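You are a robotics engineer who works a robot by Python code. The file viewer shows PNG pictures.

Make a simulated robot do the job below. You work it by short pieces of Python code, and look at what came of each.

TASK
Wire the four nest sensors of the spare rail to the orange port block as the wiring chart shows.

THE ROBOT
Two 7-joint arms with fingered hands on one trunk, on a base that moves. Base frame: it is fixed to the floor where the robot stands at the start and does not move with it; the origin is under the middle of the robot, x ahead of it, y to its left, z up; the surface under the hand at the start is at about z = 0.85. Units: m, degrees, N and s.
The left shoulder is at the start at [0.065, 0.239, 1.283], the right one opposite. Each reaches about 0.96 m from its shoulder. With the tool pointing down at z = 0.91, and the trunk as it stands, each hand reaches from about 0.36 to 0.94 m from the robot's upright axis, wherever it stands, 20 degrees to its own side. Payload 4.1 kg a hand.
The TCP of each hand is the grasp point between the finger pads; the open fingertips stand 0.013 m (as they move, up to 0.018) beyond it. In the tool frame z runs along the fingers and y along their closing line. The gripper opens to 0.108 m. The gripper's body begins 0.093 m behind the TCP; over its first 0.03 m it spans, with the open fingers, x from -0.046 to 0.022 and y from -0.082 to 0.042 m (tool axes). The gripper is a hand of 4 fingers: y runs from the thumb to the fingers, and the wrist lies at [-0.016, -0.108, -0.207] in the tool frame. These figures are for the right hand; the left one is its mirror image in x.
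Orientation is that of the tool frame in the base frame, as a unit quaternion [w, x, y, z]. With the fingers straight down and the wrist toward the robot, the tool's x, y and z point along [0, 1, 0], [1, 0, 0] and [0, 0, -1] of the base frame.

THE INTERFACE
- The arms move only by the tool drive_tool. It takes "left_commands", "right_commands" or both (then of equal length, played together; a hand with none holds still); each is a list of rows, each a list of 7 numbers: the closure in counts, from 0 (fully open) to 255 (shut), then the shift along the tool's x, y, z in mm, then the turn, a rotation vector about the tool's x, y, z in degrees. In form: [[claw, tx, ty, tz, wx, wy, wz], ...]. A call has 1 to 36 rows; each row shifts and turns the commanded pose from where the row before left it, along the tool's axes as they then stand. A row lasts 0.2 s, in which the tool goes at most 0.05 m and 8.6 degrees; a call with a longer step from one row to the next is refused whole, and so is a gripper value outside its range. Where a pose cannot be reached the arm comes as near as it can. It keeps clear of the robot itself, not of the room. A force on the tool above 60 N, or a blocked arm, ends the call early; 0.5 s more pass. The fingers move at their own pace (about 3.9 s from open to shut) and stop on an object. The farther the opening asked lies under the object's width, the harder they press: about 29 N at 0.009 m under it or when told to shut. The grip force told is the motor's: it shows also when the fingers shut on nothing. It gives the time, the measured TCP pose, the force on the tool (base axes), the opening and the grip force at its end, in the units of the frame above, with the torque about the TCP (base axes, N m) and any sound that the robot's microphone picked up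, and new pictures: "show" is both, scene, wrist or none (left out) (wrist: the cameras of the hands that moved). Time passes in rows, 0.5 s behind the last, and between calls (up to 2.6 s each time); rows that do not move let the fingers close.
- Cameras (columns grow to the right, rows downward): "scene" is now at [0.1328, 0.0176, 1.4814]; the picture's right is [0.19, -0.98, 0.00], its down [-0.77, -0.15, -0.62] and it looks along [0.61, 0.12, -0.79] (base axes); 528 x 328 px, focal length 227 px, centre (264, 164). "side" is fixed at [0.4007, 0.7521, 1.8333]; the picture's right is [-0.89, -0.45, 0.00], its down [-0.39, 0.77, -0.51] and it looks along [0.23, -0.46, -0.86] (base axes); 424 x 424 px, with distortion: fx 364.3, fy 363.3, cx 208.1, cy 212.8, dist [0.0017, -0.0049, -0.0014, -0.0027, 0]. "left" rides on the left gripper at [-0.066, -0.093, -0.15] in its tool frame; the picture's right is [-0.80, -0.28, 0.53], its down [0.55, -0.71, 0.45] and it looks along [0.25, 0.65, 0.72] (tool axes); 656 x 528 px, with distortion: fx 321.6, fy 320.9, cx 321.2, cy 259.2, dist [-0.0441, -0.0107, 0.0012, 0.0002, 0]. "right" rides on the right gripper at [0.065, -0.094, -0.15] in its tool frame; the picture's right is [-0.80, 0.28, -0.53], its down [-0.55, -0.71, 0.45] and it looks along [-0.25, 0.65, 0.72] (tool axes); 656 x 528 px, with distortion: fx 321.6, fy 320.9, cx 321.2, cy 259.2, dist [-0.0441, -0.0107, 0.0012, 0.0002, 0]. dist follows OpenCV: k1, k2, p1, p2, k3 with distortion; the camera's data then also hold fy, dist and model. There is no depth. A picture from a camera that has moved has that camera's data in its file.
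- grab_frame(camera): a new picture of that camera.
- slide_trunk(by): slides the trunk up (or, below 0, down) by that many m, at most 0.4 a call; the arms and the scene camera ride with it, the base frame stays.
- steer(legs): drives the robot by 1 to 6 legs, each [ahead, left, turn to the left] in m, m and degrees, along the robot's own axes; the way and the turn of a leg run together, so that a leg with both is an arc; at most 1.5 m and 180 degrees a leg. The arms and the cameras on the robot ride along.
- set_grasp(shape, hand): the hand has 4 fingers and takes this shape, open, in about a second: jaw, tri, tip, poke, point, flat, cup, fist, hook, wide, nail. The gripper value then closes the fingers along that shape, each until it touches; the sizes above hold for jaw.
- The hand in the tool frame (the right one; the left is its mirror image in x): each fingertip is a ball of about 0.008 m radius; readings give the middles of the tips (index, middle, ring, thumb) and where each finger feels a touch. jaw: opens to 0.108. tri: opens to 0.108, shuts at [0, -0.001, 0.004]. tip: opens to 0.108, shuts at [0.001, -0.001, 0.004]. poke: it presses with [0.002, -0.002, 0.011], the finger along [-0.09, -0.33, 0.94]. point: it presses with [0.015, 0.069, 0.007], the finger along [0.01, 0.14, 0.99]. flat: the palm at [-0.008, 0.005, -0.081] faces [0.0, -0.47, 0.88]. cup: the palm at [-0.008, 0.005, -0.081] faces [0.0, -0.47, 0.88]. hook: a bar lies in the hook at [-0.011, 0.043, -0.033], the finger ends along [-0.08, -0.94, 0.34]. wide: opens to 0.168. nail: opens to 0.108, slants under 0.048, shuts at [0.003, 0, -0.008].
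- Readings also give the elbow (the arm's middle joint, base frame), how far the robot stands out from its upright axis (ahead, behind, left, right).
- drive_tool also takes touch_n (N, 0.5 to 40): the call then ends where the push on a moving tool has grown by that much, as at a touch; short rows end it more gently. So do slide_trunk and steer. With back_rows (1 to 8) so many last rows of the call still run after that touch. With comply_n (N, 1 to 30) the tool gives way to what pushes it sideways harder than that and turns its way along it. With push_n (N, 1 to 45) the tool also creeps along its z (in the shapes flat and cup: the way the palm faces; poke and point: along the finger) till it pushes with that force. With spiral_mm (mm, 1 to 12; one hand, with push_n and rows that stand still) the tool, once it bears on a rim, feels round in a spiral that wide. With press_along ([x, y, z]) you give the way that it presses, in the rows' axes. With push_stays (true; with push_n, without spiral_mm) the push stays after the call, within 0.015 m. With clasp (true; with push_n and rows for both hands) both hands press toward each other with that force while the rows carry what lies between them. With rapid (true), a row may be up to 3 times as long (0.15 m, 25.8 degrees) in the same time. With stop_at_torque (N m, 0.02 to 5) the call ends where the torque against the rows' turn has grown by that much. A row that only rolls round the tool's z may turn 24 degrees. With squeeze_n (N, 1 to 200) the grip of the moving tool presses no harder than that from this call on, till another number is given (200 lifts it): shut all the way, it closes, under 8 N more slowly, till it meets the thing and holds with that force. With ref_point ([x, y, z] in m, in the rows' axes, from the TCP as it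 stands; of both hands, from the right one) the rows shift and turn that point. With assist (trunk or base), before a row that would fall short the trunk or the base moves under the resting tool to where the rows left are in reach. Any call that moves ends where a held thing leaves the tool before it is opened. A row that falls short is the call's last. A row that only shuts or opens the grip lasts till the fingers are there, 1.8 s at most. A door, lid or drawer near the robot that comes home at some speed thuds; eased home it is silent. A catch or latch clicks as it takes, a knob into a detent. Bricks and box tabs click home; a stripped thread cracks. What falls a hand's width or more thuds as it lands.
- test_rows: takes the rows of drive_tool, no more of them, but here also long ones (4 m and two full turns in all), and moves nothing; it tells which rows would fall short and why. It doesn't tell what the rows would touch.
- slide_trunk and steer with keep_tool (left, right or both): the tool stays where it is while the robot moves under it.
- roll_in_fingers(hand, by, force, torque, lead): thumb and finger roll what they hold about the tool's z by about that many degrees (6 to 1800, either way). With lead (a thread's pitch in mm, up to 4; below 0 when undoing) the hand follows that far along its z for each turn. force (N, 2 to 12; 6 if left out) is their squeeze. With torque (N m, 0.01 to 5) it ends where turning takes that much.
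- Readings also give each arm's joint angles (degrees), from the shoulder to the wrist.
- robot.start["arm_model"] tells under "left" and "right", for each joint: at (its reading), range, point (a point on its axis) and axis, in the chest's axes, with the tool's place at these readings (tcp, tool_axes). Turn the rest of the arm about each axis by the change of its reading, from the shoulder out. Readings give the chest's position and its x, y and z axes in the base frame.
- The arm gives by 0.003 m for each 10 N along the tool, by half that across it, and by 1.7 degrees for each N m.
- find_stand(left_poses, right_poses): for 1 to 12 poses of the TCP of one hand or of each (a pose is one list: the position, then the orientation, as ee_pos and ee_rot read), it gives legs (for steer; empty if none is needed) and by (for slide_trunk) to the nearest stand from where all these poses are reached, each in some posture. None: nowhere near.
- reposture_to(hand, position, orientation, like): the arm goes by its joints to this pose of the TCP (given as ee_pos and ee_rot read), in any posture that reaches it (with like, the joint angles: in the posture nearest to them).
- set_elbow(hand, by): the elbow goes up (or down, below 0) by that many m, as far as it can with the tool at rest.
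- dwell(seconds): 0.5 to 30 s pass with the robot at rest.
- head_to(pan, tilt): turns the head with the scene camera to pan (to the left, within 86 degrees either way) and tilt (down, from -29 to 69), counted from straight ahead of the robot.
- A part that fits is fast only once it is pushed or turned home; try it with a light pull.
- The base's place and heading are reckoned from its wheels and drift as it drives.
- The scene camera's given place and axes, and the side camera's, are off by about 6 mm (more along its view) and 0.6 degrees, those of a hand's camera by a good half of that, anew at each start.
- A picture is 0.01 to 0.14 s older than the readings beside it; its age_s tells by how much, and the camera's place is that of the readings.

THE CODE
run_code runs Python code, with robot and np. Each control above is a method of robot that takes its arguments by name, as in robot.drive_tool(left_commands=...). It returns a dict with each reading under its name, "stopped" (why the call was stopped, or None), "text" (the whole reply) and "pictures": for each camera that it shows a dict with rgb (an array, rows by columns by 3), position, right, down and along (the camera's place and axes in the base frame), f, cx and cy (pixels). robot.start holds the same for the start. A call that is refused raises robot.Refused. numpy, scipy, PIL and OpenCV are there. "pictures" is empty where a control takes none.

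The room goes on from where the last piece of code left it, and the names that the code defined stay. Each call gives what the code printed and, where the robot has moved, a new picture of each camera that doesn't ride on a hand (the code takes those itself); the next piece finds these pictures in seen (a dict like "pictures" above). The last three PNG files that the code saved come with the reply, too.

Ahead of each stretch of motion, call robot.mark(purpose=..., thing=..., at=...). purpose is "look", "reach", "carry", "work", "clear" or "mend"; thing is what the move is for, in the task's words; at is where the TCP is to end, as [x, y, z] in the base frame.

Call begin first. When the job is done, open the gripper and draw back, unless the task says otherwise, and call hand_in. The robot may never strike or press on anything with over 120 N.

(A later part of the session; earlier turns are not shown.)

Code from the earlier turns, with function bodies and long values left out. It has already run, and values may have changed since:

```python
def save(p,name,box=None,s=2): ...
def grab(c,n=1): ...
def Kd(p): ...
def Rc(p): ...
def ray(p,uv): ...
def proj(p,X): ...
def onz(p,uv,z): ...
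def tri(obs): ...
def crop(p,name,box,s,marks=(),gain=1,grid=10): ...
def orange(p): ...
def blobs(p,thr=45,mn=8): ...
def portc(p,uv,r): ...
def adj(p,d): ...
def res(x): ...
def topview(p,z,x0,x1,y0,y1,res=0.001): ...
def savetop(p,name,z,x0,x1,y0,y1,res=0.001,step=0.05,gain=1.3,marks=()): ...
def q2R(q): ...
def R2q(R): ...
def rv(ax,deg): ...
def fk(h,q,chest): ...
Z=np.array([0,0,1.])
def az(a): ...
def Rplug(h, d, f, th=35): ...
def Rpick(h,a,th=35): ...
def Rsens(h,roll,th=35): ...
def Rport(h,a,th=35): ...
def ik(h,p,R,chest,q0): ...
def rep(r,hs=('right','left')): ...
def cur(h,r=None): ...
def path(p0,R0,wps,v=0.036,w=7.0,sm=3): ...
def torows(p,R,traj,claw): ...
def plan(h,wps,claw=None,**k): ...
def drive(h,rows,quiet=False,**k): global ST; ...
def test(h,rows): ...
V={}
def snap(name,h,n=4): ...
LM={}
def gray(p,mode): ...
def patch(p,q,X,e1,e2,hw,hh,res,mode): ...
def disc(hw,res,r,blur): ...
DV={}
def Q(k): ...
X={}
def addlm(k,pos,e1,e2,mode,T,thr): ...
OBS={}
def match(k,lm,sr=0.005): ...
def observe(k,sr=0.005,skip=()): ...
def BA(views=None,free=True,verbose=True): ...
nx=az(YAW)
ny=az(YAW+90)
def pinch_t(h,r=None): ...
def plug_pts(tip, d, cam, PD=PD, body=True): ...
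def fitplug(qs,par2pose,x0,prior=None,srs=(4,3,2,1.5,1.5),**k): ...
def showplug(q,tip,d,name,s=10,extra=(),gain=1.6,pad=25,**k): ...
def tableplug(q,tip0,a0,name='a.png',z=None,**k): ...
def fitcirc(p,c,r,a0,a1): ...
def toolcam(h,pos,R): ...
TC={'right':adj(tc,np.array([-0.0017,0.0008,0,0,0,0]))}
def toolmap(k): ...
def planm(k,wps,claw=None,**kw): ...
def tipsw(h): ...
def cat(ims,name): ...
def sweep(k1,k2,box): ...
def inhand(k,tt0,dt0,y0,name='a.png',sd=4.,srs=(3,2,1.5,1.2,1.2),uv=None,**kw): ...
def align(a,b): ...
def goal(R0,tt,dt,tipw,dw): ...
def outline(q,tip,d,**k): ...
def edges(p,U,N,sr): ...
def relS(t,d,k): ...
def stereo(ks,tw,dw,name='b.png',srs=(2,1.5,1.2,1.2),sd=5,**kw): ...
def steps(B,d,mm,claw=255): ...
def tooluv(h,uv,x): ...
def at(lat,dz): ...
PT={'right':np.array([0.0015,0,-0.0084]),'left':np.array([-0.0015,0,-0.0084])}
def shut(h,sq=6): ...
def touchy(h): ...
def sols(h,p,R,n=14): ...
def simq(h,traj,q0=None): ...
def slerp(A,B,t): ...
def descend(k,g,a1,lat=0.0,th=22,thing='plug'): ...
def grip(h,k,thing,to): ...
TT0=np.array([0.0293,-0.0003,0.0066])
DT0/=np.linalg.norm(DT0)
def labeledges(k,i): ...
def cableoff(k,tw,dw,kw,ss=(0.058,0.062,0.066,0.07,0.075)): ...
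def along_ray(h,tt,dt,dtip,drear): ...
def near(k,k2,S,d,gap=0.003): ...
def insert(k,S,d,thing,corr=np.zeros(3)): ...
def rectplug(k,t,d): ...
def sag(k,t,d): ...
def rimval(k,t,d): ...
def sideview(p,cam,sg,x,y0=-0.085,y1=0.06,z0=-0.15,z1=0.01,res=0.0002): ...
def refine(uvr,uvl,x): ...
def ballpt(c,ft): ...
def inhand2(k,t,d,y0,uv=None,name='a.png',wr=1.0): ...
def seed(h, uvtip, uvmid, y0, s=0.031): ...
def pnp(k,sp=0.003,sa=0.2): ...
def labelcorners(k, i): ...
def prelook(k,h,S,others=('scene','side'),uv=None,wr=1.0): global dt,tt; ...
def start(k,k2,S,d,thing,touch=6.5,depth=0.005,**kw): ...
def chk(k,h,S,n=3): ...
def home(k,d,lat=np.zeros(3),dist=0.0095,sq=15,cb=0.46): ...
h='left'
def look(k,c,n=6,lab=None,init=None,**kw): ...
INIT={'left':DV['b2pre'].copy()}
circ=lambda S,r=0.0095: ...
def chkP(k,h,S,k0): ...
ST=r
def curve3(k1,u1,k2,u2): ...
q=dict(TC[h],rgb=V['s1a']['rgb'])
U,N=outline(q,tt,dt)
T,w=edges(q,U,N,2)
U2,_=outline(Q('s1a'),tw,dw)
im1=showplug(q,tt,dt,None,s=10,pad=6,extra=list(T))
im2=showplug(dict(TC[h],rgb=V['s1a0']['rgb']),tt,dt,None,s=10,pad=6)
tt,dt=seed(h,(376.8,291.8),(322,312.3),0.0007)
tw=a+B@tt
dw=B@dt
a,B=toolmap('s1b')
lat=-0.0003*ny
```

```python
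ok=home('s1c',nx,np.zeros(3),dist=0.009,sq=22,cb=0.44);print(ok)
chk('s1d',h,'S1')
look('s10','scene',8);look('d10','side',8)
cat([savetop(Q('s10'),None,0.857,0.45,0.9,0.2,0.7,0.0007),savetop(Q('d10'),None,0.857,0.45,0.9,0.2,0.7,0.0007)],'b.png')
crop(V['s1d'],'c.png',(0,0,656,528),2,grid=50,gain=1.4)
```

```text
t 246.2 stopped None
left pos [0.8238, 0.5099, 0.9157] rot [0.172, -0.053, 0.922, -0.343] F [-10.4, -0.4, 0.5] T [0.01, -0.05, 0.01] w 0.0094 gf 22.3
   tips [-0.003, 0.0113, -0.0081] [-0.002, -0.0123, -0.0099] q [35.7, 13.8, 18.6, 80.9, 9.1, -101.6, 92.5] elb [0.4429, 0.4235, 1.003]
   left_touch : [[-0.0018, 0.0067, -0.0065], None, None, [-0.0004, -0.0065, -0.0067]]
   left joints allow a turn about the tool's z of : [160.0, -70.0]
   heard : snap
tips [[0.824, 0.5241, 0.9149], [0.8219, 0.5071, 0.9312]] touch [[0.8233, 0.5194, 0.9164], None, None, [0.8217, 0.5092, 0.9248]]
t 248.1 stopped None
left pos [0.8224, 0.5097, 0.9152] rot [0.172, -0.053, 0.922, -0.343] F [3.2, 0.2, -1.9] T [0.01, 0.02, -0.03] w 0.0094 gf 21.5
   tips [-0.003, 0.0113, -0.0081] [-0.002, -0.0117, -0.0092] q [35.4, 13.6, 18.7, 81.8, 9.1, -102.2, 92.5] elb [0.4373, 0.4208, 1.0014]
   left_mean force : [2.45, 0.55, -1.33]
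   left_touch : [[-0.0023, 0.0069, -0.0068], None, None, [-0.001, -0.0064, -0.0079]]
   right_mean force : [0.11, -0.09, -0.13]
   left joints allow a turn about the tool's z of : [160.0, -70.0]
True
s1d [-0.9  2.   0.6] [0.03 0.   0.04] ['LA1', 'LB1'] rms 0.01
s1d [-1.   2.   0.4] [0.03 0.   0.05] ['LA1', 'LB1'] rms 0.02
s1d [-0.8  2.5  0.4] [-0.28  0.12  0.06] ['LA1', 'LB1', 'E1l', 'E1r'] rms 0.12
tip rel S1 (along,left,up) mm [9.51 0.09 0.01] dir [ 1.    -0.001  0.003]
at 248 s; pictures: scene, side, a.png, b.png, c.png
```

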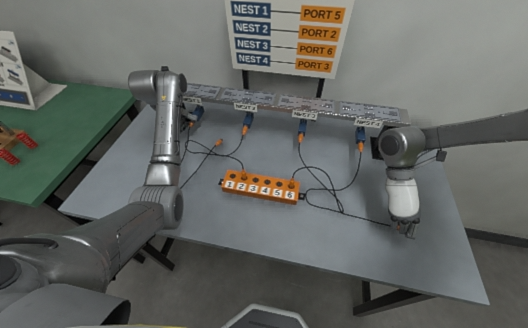

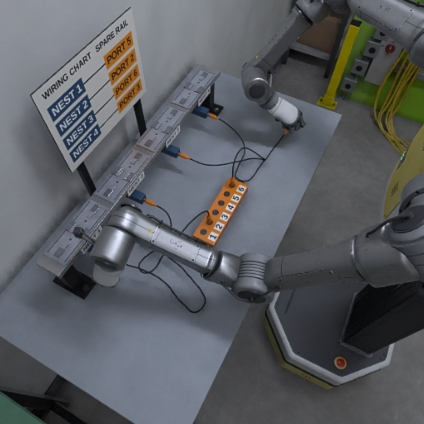

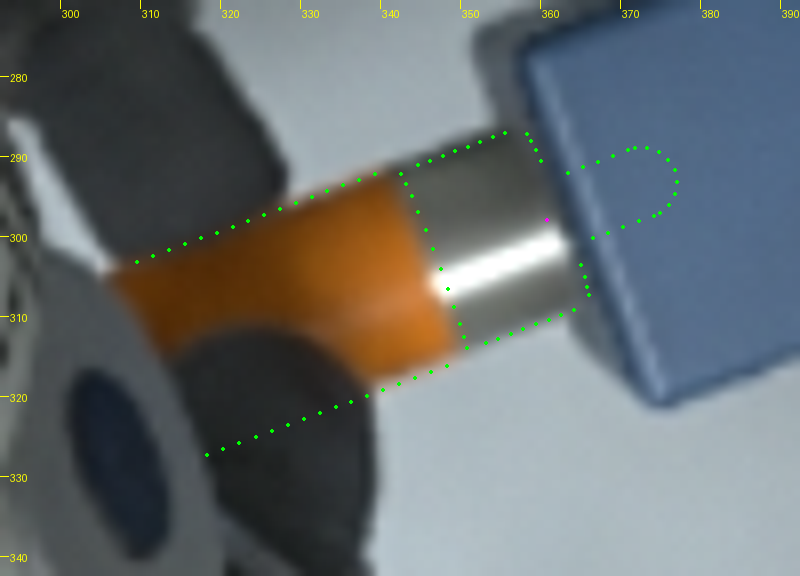

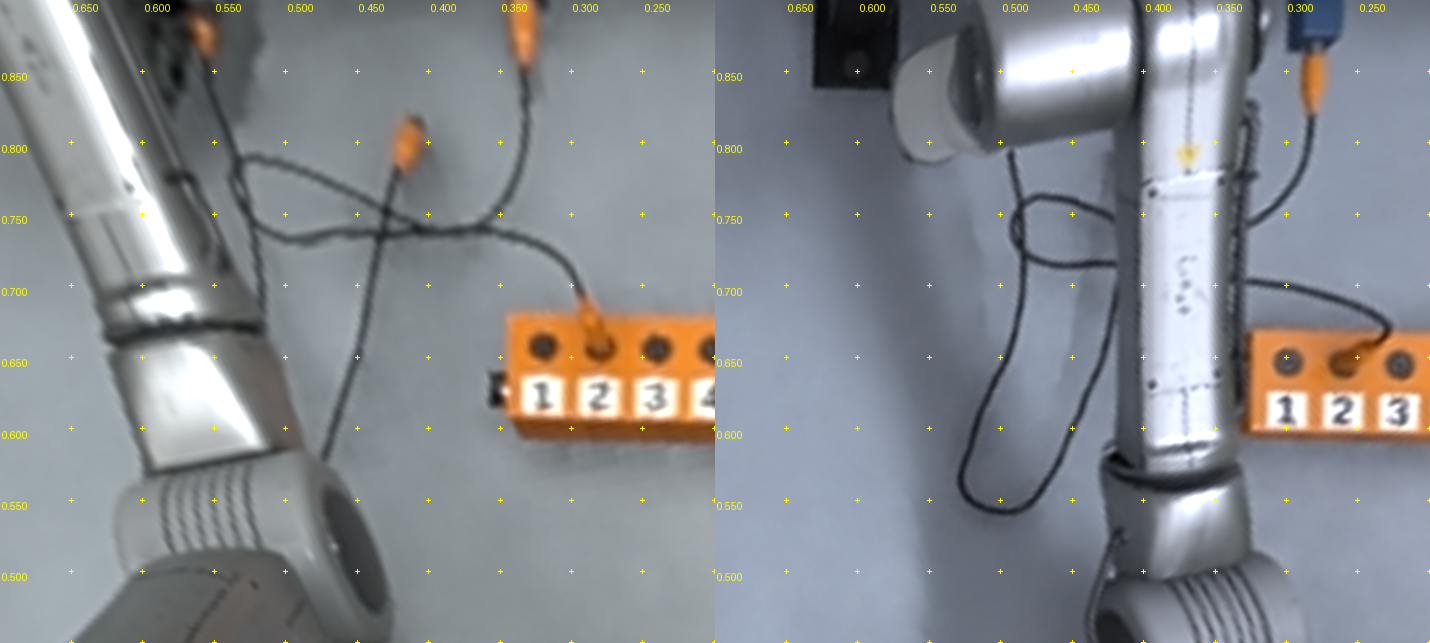

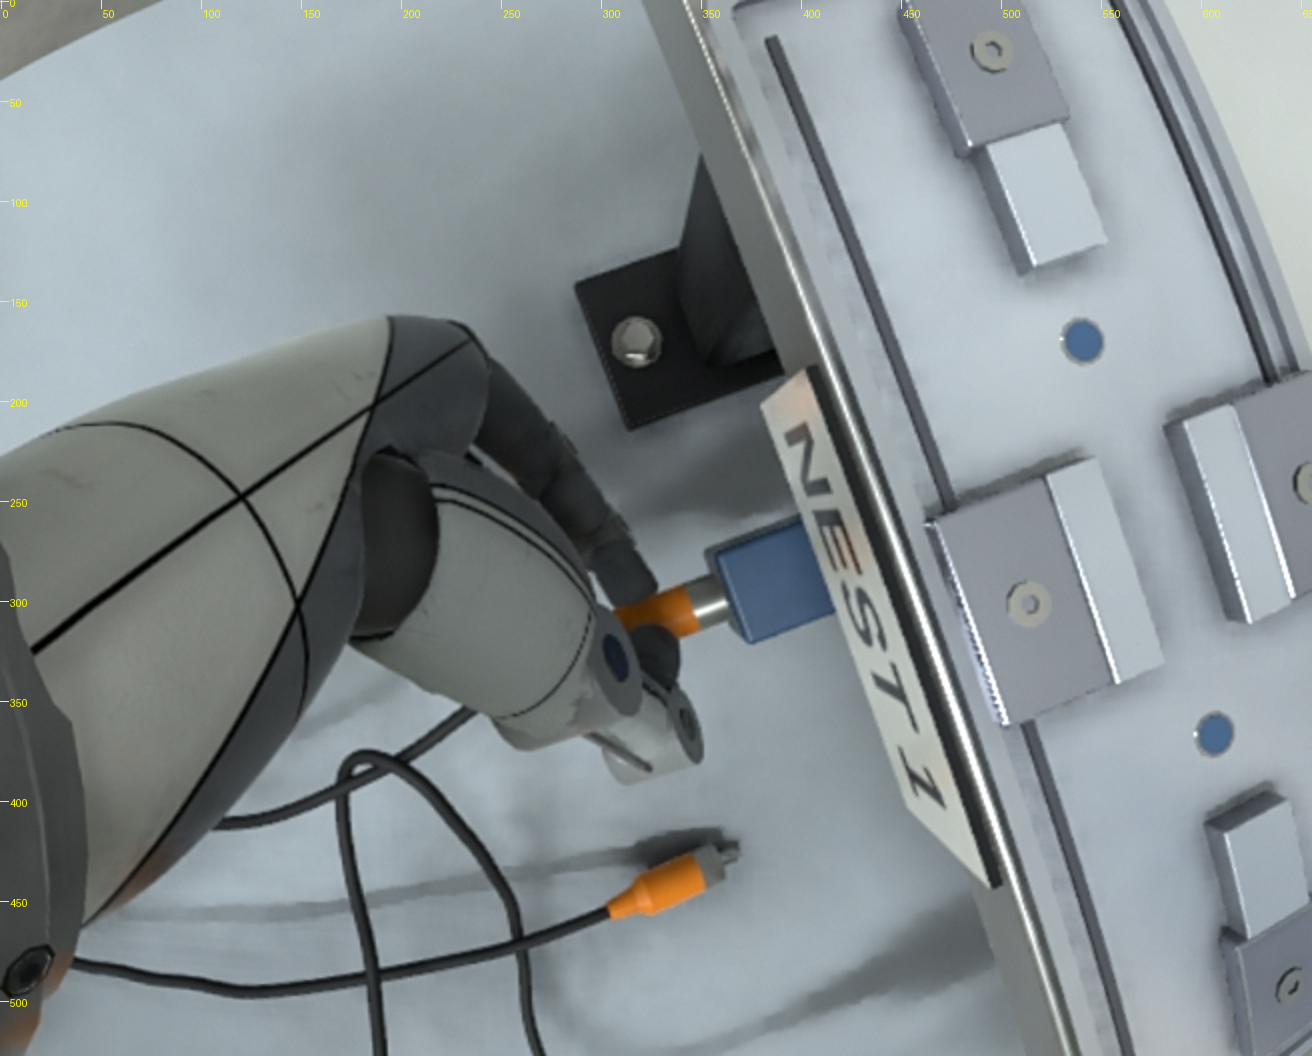

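```python
LM['S1']['thr']=2
crop(V['s1d'],'a.png',(290,405,385,470),11,gain=1.4);crop(V['s10'],'b.png',(200,130,235,165),24,gain=1.3,grid=5)
```

```text
at 248 s; pictures: a.png, b.png
```

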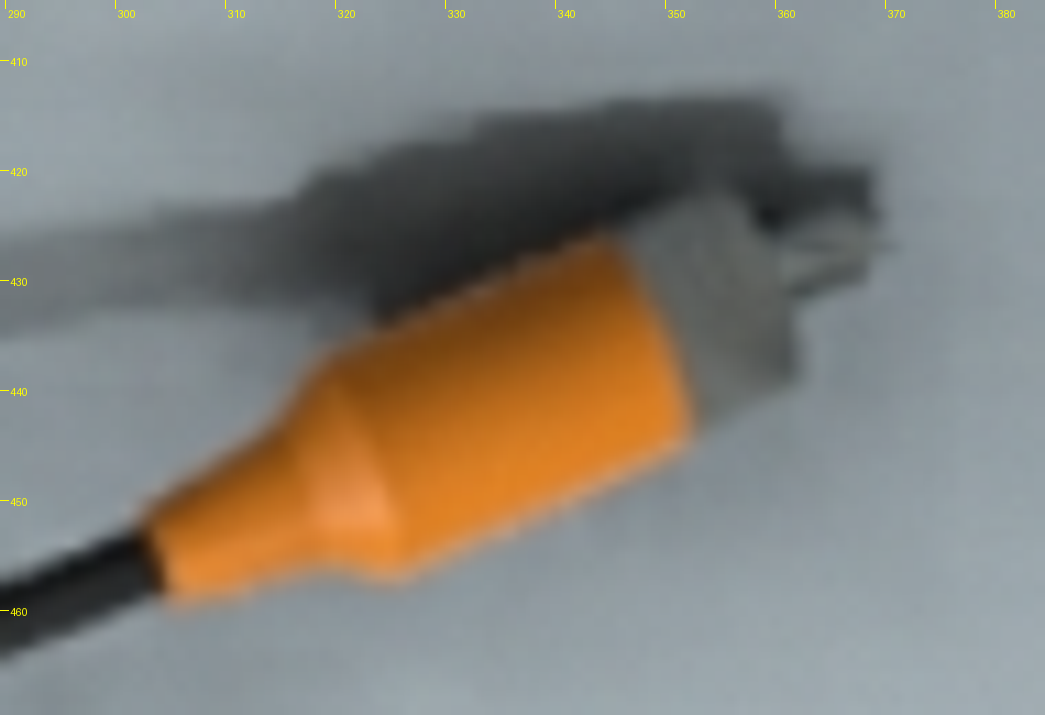

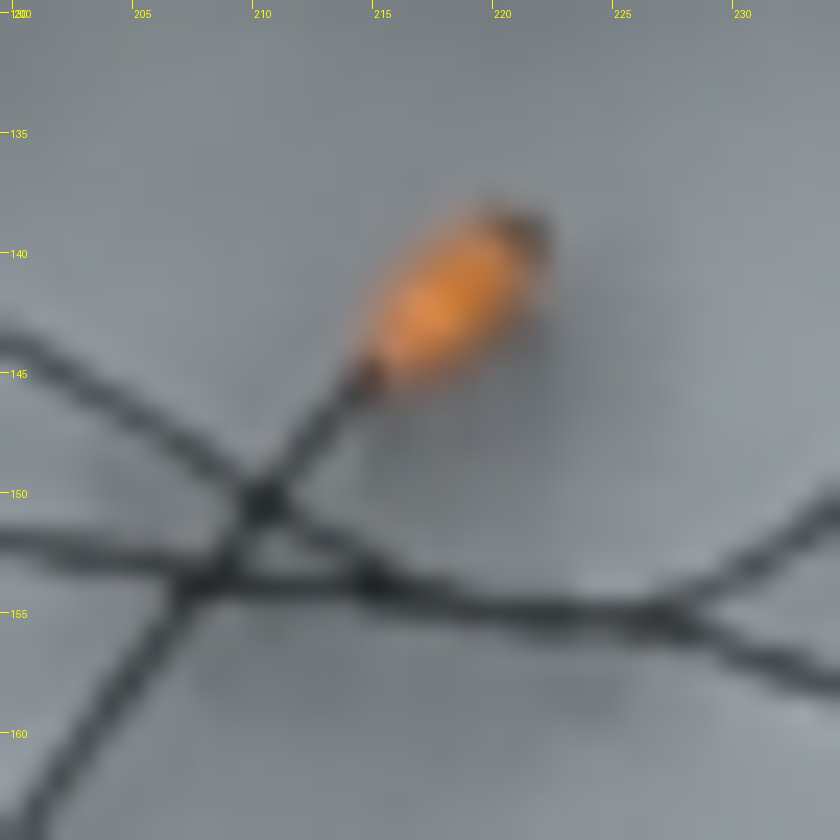

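```python
rear,e=tri([(Q('s1d'),(303.3,455)),(Q('s10'),(215.0,145.0))]);print(rear,e)
mid,e=tri([(Q('s1d'),(335.5,440.7)),(Q('s10'),(218.6,141.3))]);print(mid,e)
for z in(0.855,0.857,0.859): t_=onz(Q('s1d'),(369.5,425.5),z);d_=t_-rear;print(z,t_.round(4),np.linalg.norm(d_).round(4),np.degrees(np.arcsin(d_[2]/np.linalg.norm(d_))),np.degrees(np.arctan2(d_[1],d_[0])))
t_=onz(Q('s1d'),(369.5,425.5),0.857);d_=(t_-rear)/np.linalg.norm(t_-rear)
tA,dA=stereo(['s1d','s10'],t_,d_,name='b.png',srs=(1.5,1.2,1.0));print(tA,dA,np.degrees(np.arcsin(dA[2])),np.degrees(np.arctan2(dA[1],dA[0])))
print(tri([(Q('s1d'),(260,473)),(Q('s10'),(210.5,150.5))]))
print(PT,TT0,DT0)
```

```text
[0.76863055 0.41518189 0.87198651] [array([0.1, 0.1]), array([-0.,  0.])]
[0.79353254 0.41157486 0.86561527] [array([1.6, 0.9]), array([-0.3,  0.2])]
0.855 [0.8197 0.4078 0.855 ] 0.0543 -18.213749194096867 -8.260159638590304
0.857 [0.8197 0.4089 0.857 ] 0.0536 -16.22339724724808 -7.054074393461546
0.859 [0.8198 0.4099 0.859 ] 0.053 -14.17654056995314 -5.843007554872354
tool tip [ 0.0407 -0.0369  0.105 ] [-0.803  0.091  0.589] rms 0.22
[0.81899022 0.40821033 0.85592196] [ 0.96156187 -0.11661135 -0.24859721] -14.39451762984474 -6.914656287982223
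(array([0.73656593, 0.41884218, 0.87755788]), [array([-1.7, -1.1]), array([ 0.3, -0.2])])
{'right': array([ 0.0015,  0.    , -0.0084]), 'left': array([-0.0015,  0.    , -0.0084])} [ 0.0293 -0.0003  0.0066] [ 0.93068663 -0.02001477  0.36526949]
at 248 s; pictures: b.png
```

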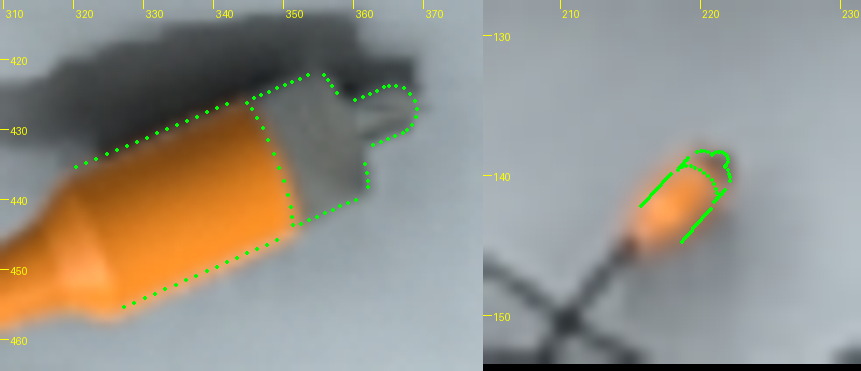

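```python
print({n:X[n].round(4).tolist() for n in ('LA2','LB2','E2l','E2r','E1l','E1r')})
pr_,Br=cur('right');pr_=pr_+np.array([-0.002,0,0.003])
def line(k,th): return [proj(Q(k),pr_+Br@(PT['right']+np.array([0,0,0.002])-s_*np.array([np.cos(np.radians(th)),0,np.sin(np.radians(th))]))) for s_ in np.arange(0,0.09,0.01)]
ims=[]
for k_ in('s10','d10'):
    u=proj(Q(k_),pr_+0.04*Z).astype(int);ims.append(crop(V[k_],None,(u[0]-28,u[1]-28,u[0]+28,u[1]+28),12,gain=1.6,marks=line(k_,30)))
cat(ims,'a.png')
ims=[]
for k_ in('c0l','b2pre'):
    u=proj(Q(k_),pr_+0.04*Z).astype(int);ims.append(crop(V[k_],None,(u[0]-40,max(0,u[1]-40),u[0]+40,u[1]+40),9,gain=1.6,marks=line(k_,30)))
cat(ims,'b.png')
print([n for n in V if n.endswith('L') or n.endswith('O')]);print(ST['right_fingertips'])
```

```text
{'LA2': [0.8505, 0.3335, 0.9954], 'LB2': [0.85, 0.308, 0.9953], 'E2l': [0.8509, 0.352, 0.9954], 'E2r': [0.8492, 0.2719, 0.9954], 'E1l': [0.8552, 0.552, 0.9954], 'E1r': [0.8535, 0.4719, 0.9954]}
['c1gripL', 's3preL', 's3bL', 's3cL', 's3dO', 's3eO', 's3fL', 'c2preL']
[[0.0024, 0.0214, -0.007], [-0.0105, -0.0044, -0.0511], [-0.027, -0.0064, -0.0593], [-0.0002, -0.0215, -0.0095]]
at 248 s; pictures: a.png, b.png
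```

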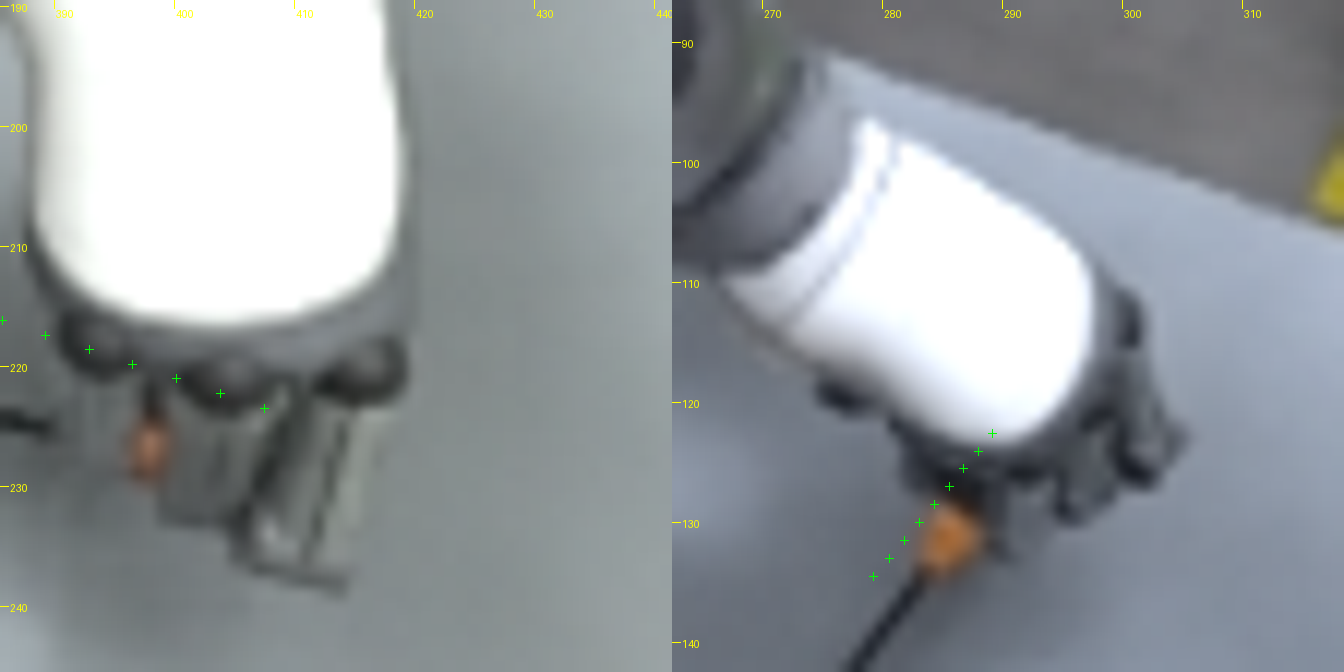

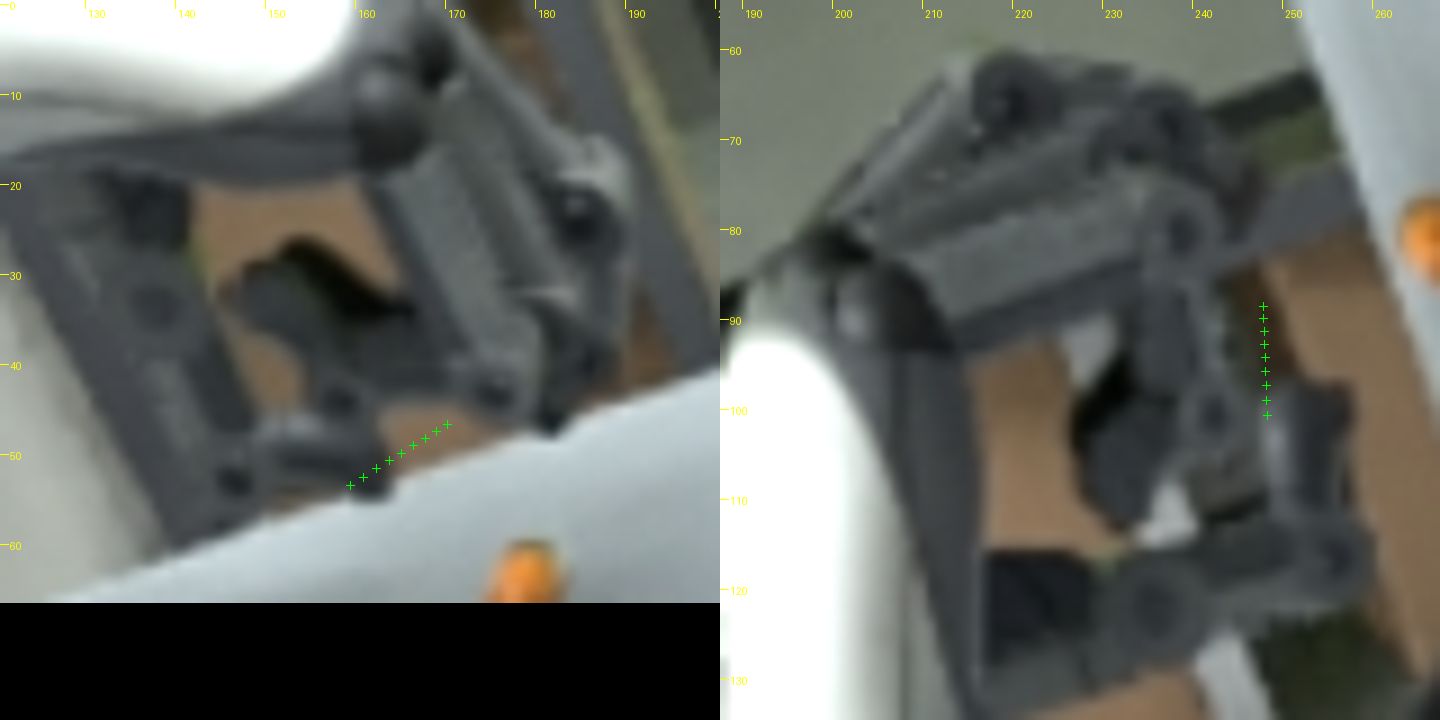

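```python
def Rtilt(a_,pit,th):
    d=np.cos(np.radians(pit))*az(a_)-np.sin(np.radians(pit))*Z;f=-np.sin(np.radians(pit))*az(a_)-np.cos(np.radians(pit))*Z;return Rplug(h,d,f,th),d
R,dA=Rtilt(-7,15.5,28);tA=np.array([0.8195,0.4087,0.857]);gA=tA-0.031*dA
tg=gA+0.001*Z-R@PT[h];tp=tg+0.035*Z;print(gA,tg,'cam',tg+R@TC[h]['position'])
a,B=toolmap('s1d');a=a+0.0008*nx
wps=[(a-0.03*B[:,2],B,0.010),(np.array([0.80,0.505,0.968]),slerp(B,R,0.35)),(np.array([0.792,0.435,0.945]),slerp(B,R,0.9)),(tp,R,0.014)]
rows=torows(a,B,path(a,B,wps,v=0.02,w=6),196);test(h,rows+steps(R,-Z,[38],196));simq(h,path(a,B,wps+[(tg,R)]));print(B[:,2])
```

```text
[0.78985012 0.41234055 0.86528439] [0.79020113 0.41229745 0.85775884] cam [0.80605327 0.3175607  1.01329534]
18 rows: every row is in reach
left fingertips at the last pose, as now bent (base frame): [[0.791, 0.423, 0.861], [0.766, 0.412, 0.912], [0.747, 0.414, 0.916], [0.787, 0.401, 0.863]]
   q [  28.    9.  -16.   80.  -22. -101.  102.] elb,wr [[0.4, 0.38, 0.97], [0.72, 0.31, 1.06]] min elbow z 0.97
[ 0.35512986 -0.60883094 -0.70937132]
at 248 s; pictures: scene, side
```

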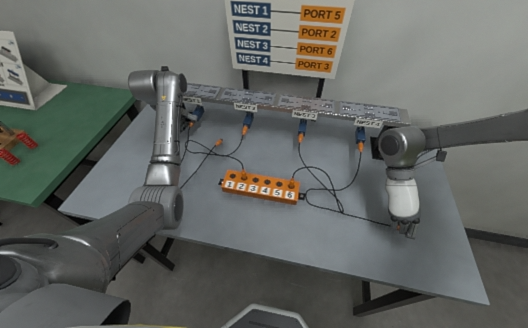

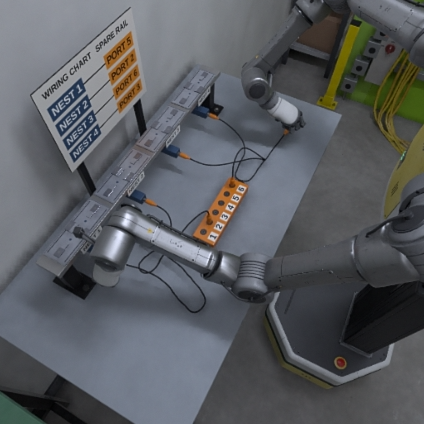

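```python
robot.mark(purpose='clear',thing='plug in the nest 1 sensor',at=list(map(float,wps[0][0])))
drive(h,steps(B,nx,[0.9])+[[203,0,0,0,0,0,0]])
for r_ in rows[:4]: r_[0]=203
robot.mark(purpose='reach',thing='free plug of the nest 1 cable',at=list(map(float,tg)))
drive(h,rows)
INIT['left']=DV['a1pre'].copy()
p=look('a2pre',h);crop(p,'c.png',(0,0,656,528),2,grid=50,gain=1.4);print((toolmap('a2pre')[0]-cur(h)[0])*1000)
showplug(Q('a2pre'),tA,dA,'a.png',extra=[proj(Q('a2pre'),tA-s_*dA) for s_ in(0.055,0.07,0.085)])
```

```text
t 249.8 stopped None
left pos [0.8211, 0.509, 0.9149] rot [0.172, -0.052, 0.922, -0.343] F [0.2, -0.4, -0.5] T [-0.01, 0.0, -0.01] w 0.0235 gf 0.0
   tips [-0.0018, 0.0198, -0.0078] [-0.0002, -0.0193, -0.0098] q [35.4, 13.7, 18.7, 81.7, 9.1, -102.1, 92.4] elb [0.4389, 0.4229, 1.0013]
   left joints allow a turn about the tool's z of : [160.0, -70.0]
t 253.6 stopped None
left pos [0.7891, 0.4125, 0.8918] rot [0.106, 0.065, 0.992, -0.01] F [-1.1, -0.3, 1.4] T [0.01, -0.03, 0.03] w 0.0262 gf 0.0
   tips [-0.0017, 0.0205, -0.0083] [-0.0003, -0.0206, -0.0089] q [30.0, 9.3, -15.0, 84.6, -21.8, -105.2, 98.1] elb [0.4068, 0.3846, 0.971]
   left joints allow a turn about the tool's z of : [310.0, -110.0]
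a2pre [-1.3  2.   0.1] [0.03 0.06 0.05] ['LA1', 'LB1'] rms 0.03
a2pre [-1.5  1.4  0.9] [0.03 0.02 0.02] ['LB1'] rms 0.00
[-0.58060764  0.44642657  0.70172914]
at 254 s; pictures: scene, side, c.png, a.png
```

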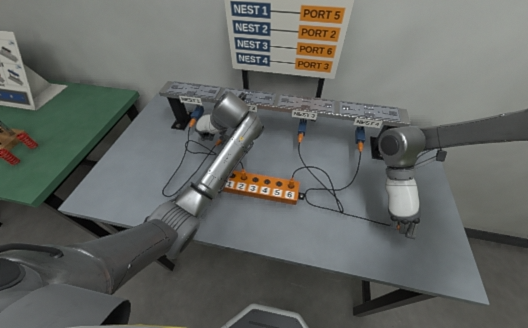

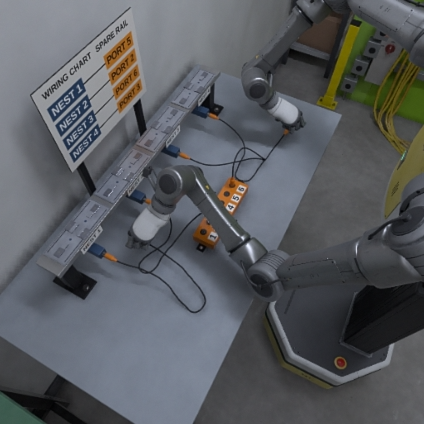

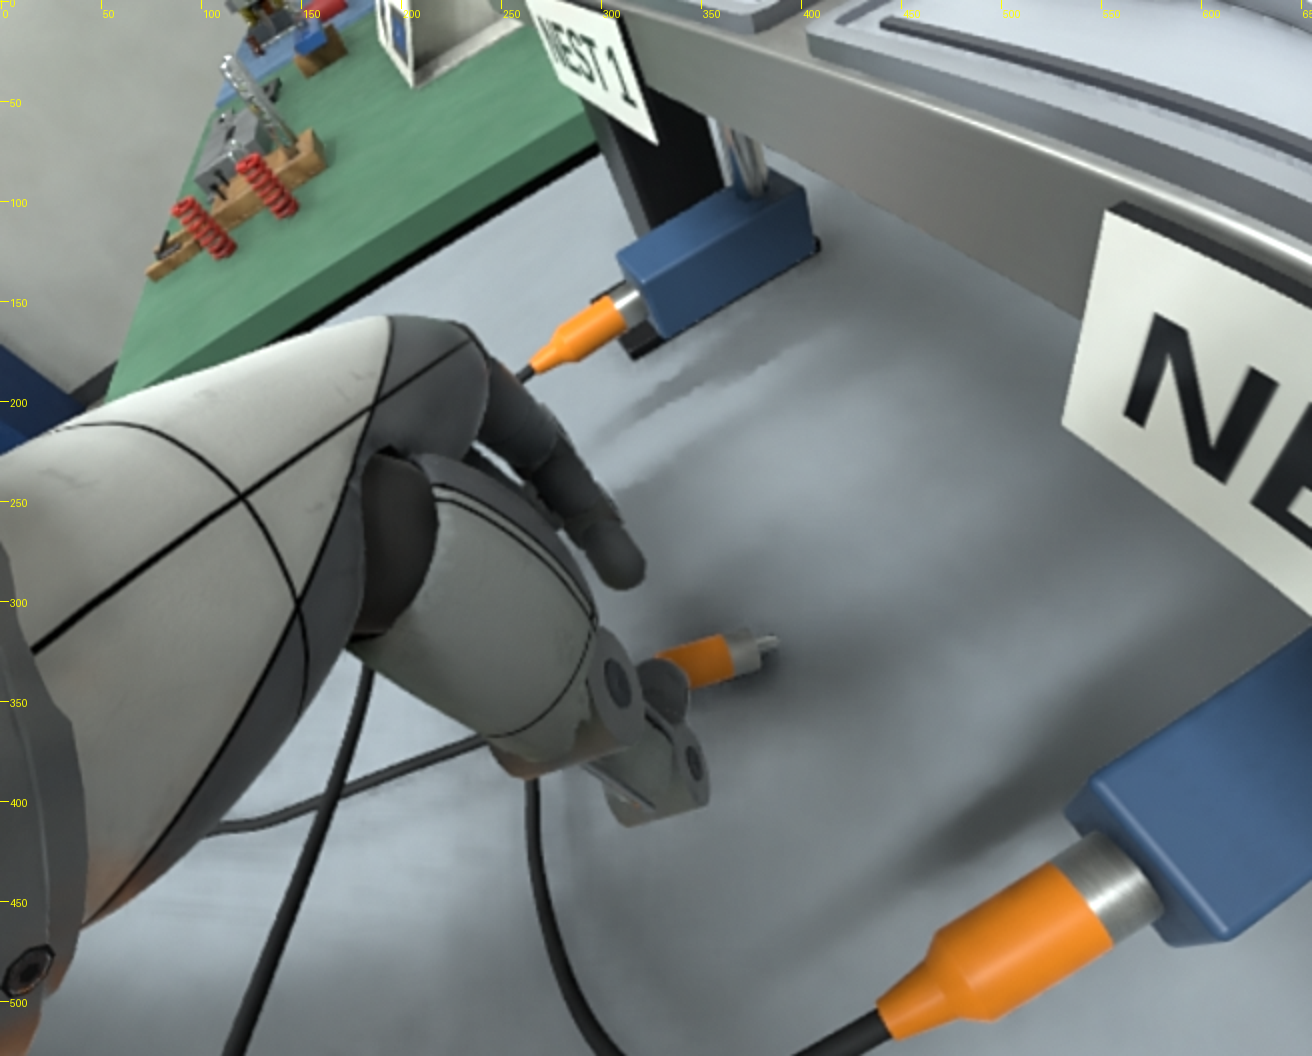

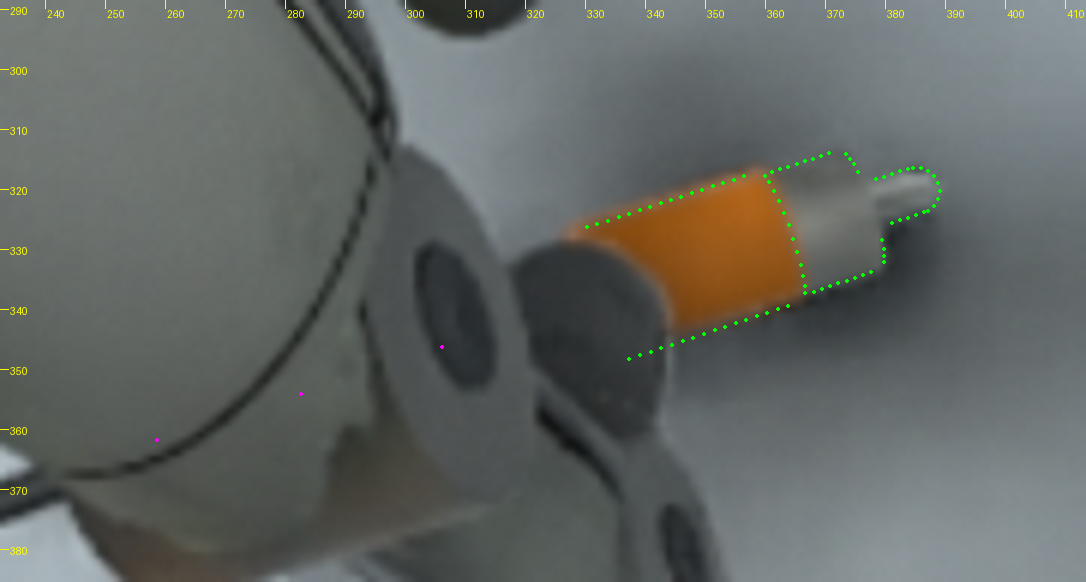

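```python
k='a2pre'
for S_ in('S1','S2'):
    print(S_,proj(Q(k),X[S_]-0.046*nx),proj(Q(k),X[S_]-0.009*nx))
print(proj(Q(k),X['E2l']))
cat([showplug(Q(k),X[S_]+0.009*nx,nx,None,s=s_,pad=8,extra=[proj(Q(k),X[S_]-0.046*nx)]) for S_,s_ in(('S1',7),('S2',4))],'a.png')
```

```text
S1 [262.43304187 183.9687787 ] [307.97860095 156.47318404]
S2 [438.88346167 520.25333894] [543.70115773 457.68068896]
[546.38324891 169.92121095]
at 254 s; pictures: a.png
```

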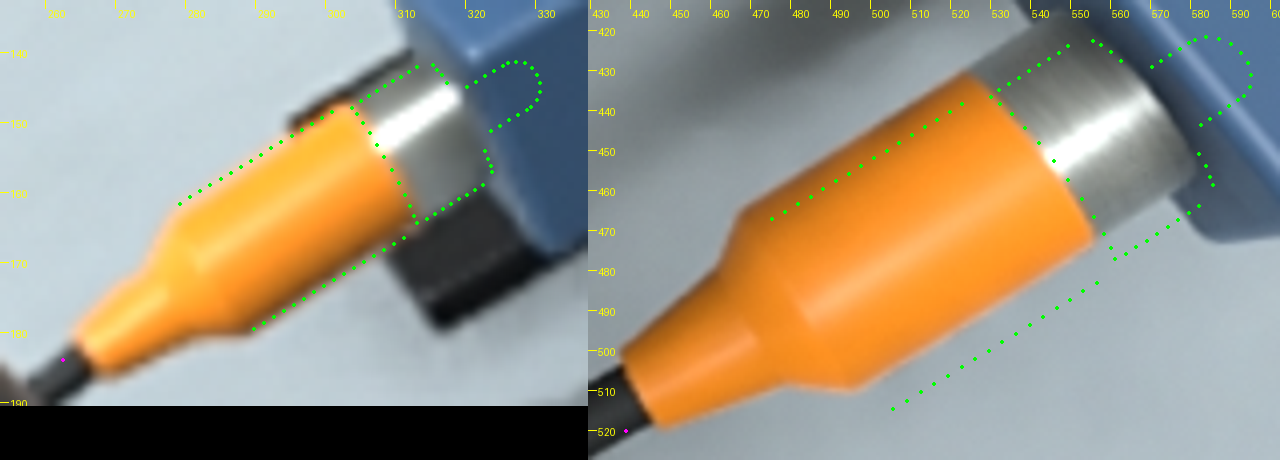

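```python
X['K1']=X['S1']-0.009*nx;X['K2']=X['S2']-0.009*nx
OBS[k]['K1']=np.array([307.8,156.1]);OBS[k]['K2']=np.array([539.6,451.2]);pnp(k);pnp(k)
print((toolmap(k)[0]-cur(h)[0])*1000,{a_:(proj(Q(k),X[a_])-OBS[k][a_]).round(2).tolist() for a_ in OBS[k]})
t2,d2=stereo([k,'s1d','s10'],tA,dA,name='b.png',srs=(2,1.5,1.2,1.0));print(t2,np.degrees(np.arcsin(d2[2])),np.degrees(np.arctan2(d2[1],d2[0])),t2-0.031*d2,gA)
```

```text
a2pre [-1.2  2.9 -0.7] [-0.08  0.01  0.1 ] ['LB1', 'K1', 'K2'] rms 0.16
a2pre [-1.2  2.9 -0.7] [-0.08  0.01  0.1 ] ['LB1', 'K1', 'K2'] rms 0.16
[-0.86074554 -1.44609701  1.06540831] {'LB1': [0.0, 0.16], 'K1': [-0.07, -0.42], 'K2': [0.02, 0.02]}
tool tip [-0.0223  0.0014  0.0427] [-0.892  0.015  0.451] rms 0.22
[0.81913313 0.40833642 0.8560188 ] -14.358048704529878 -6.793600452056146 [0.78931228 0.41188897 0.8637062 ] [0.78985012 0.41234055 0.86528439]
at 254 s; pictures: b.png
```

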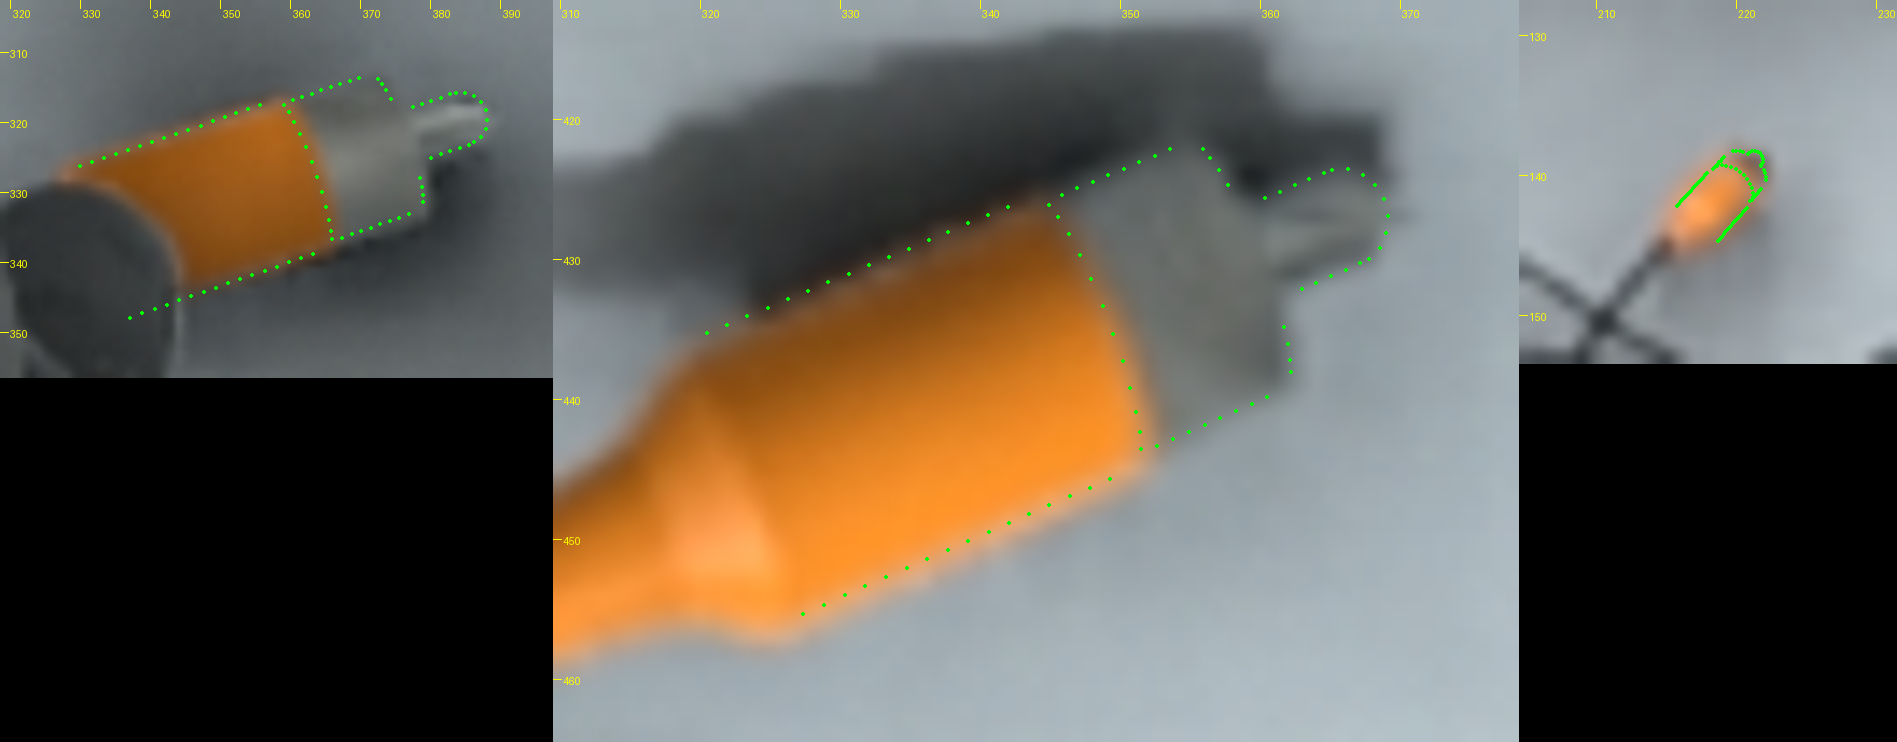

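```python
gA=np.array([0.7898,0.412,0.8640]);tg=gA-R@PT[h]
drive(h,planm(k,[(tg+0.018*Z,R,0.005),(tg+0.004*Z,R,0.005),(tg,R,0.0015)],claw=196,sm=1),touch_n=3);tipsw(h)
p=snap('a2down',h);DV['a2down']=DV[k].copy();crop(p,'c.png',(0,0,656,528),2,grid=50,gain=1.4)
showplug(Q('a2down'),t2,d2,'a.png')
```

```text
t 256.0 stopped None
left pos [0.79, 0.4144, 0.8539] rot [0.109, 0.058, 0.992, -0.009] F [-0.8, -0.2, -0.7] T [0.01, 0.02, 0.02] w 0.0262 gf 0.0
   tips [-0.0017, 0.0205, -0.0083] [-0.0003, -0.0206, -0.0089] q [28.6, 9.1, -16.1, 80.3, -21.7, -100.7, 102.0] elb [0.3974, 0.3827, 0.9685]
   left joints allow a turn about the tool's z of : [130.0, -100.0]
tips [[0.7923, 0.4348, 0.8623], [0.786, 0.3942, 0.8628]] touch []
at 256 s; pictures: scene, side, c.png, a.png
```

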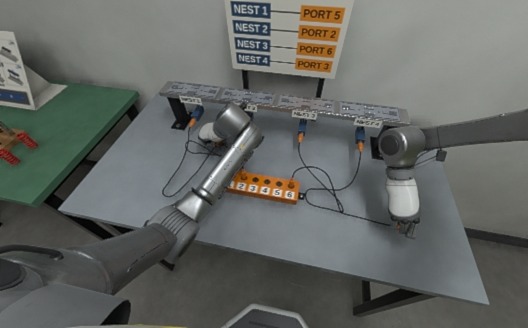

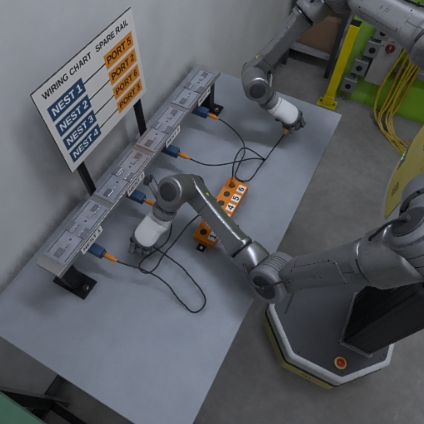

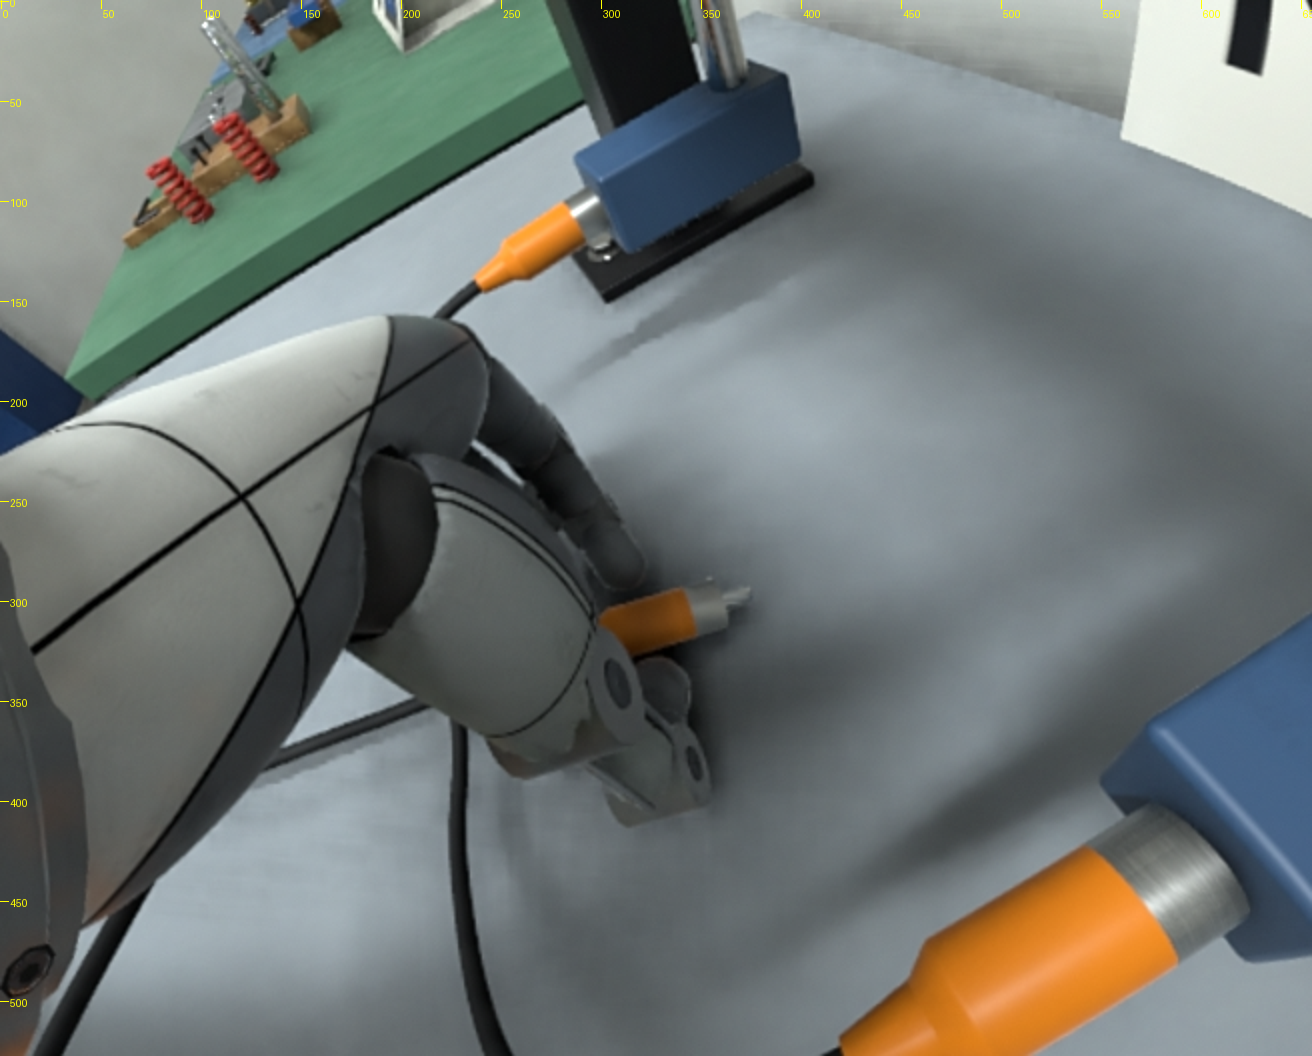

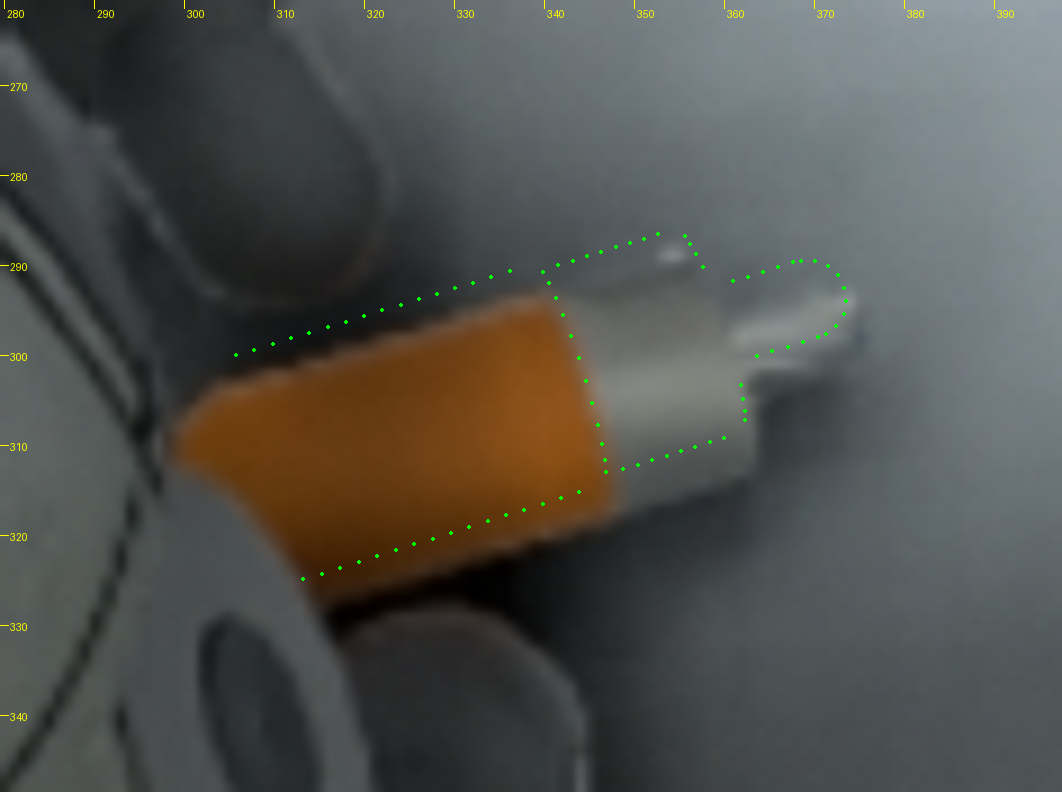

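```python
k='a2down'
cat([showplug(Q(k),X[S_]+0.009*nx,nx,None,s=s_,pad=8,extra=[proj(Q(k),X[S_]-0.046*nx)]) for S_,s_ in(('S1',7),('S2',3))],'a.png')
print(proj(Q(k),X['K1']),proj(Q(k),X['K2']),(toolmap(k)[0]-cur(h)[0])*1000,toolmap(k)[0]-tg)
look('s11','scene',8);look('d11','side',8)
cat([crop(V['s10'],None,(180,125,225,165),12,gain=1.3,grid=5),crop(V['s11'],None,(180,125,225,165),12,gain=1.3,grid=5)],'b.png')
```

```text
[286.56029944 108.31791315] [561.26768311 445.05832664] [-0.34832021 -4.02106545  2.10315396] [-0.00049933 -0.00157797  0.0005287 ]
at 256 s; pictures: a.png, b.png
```

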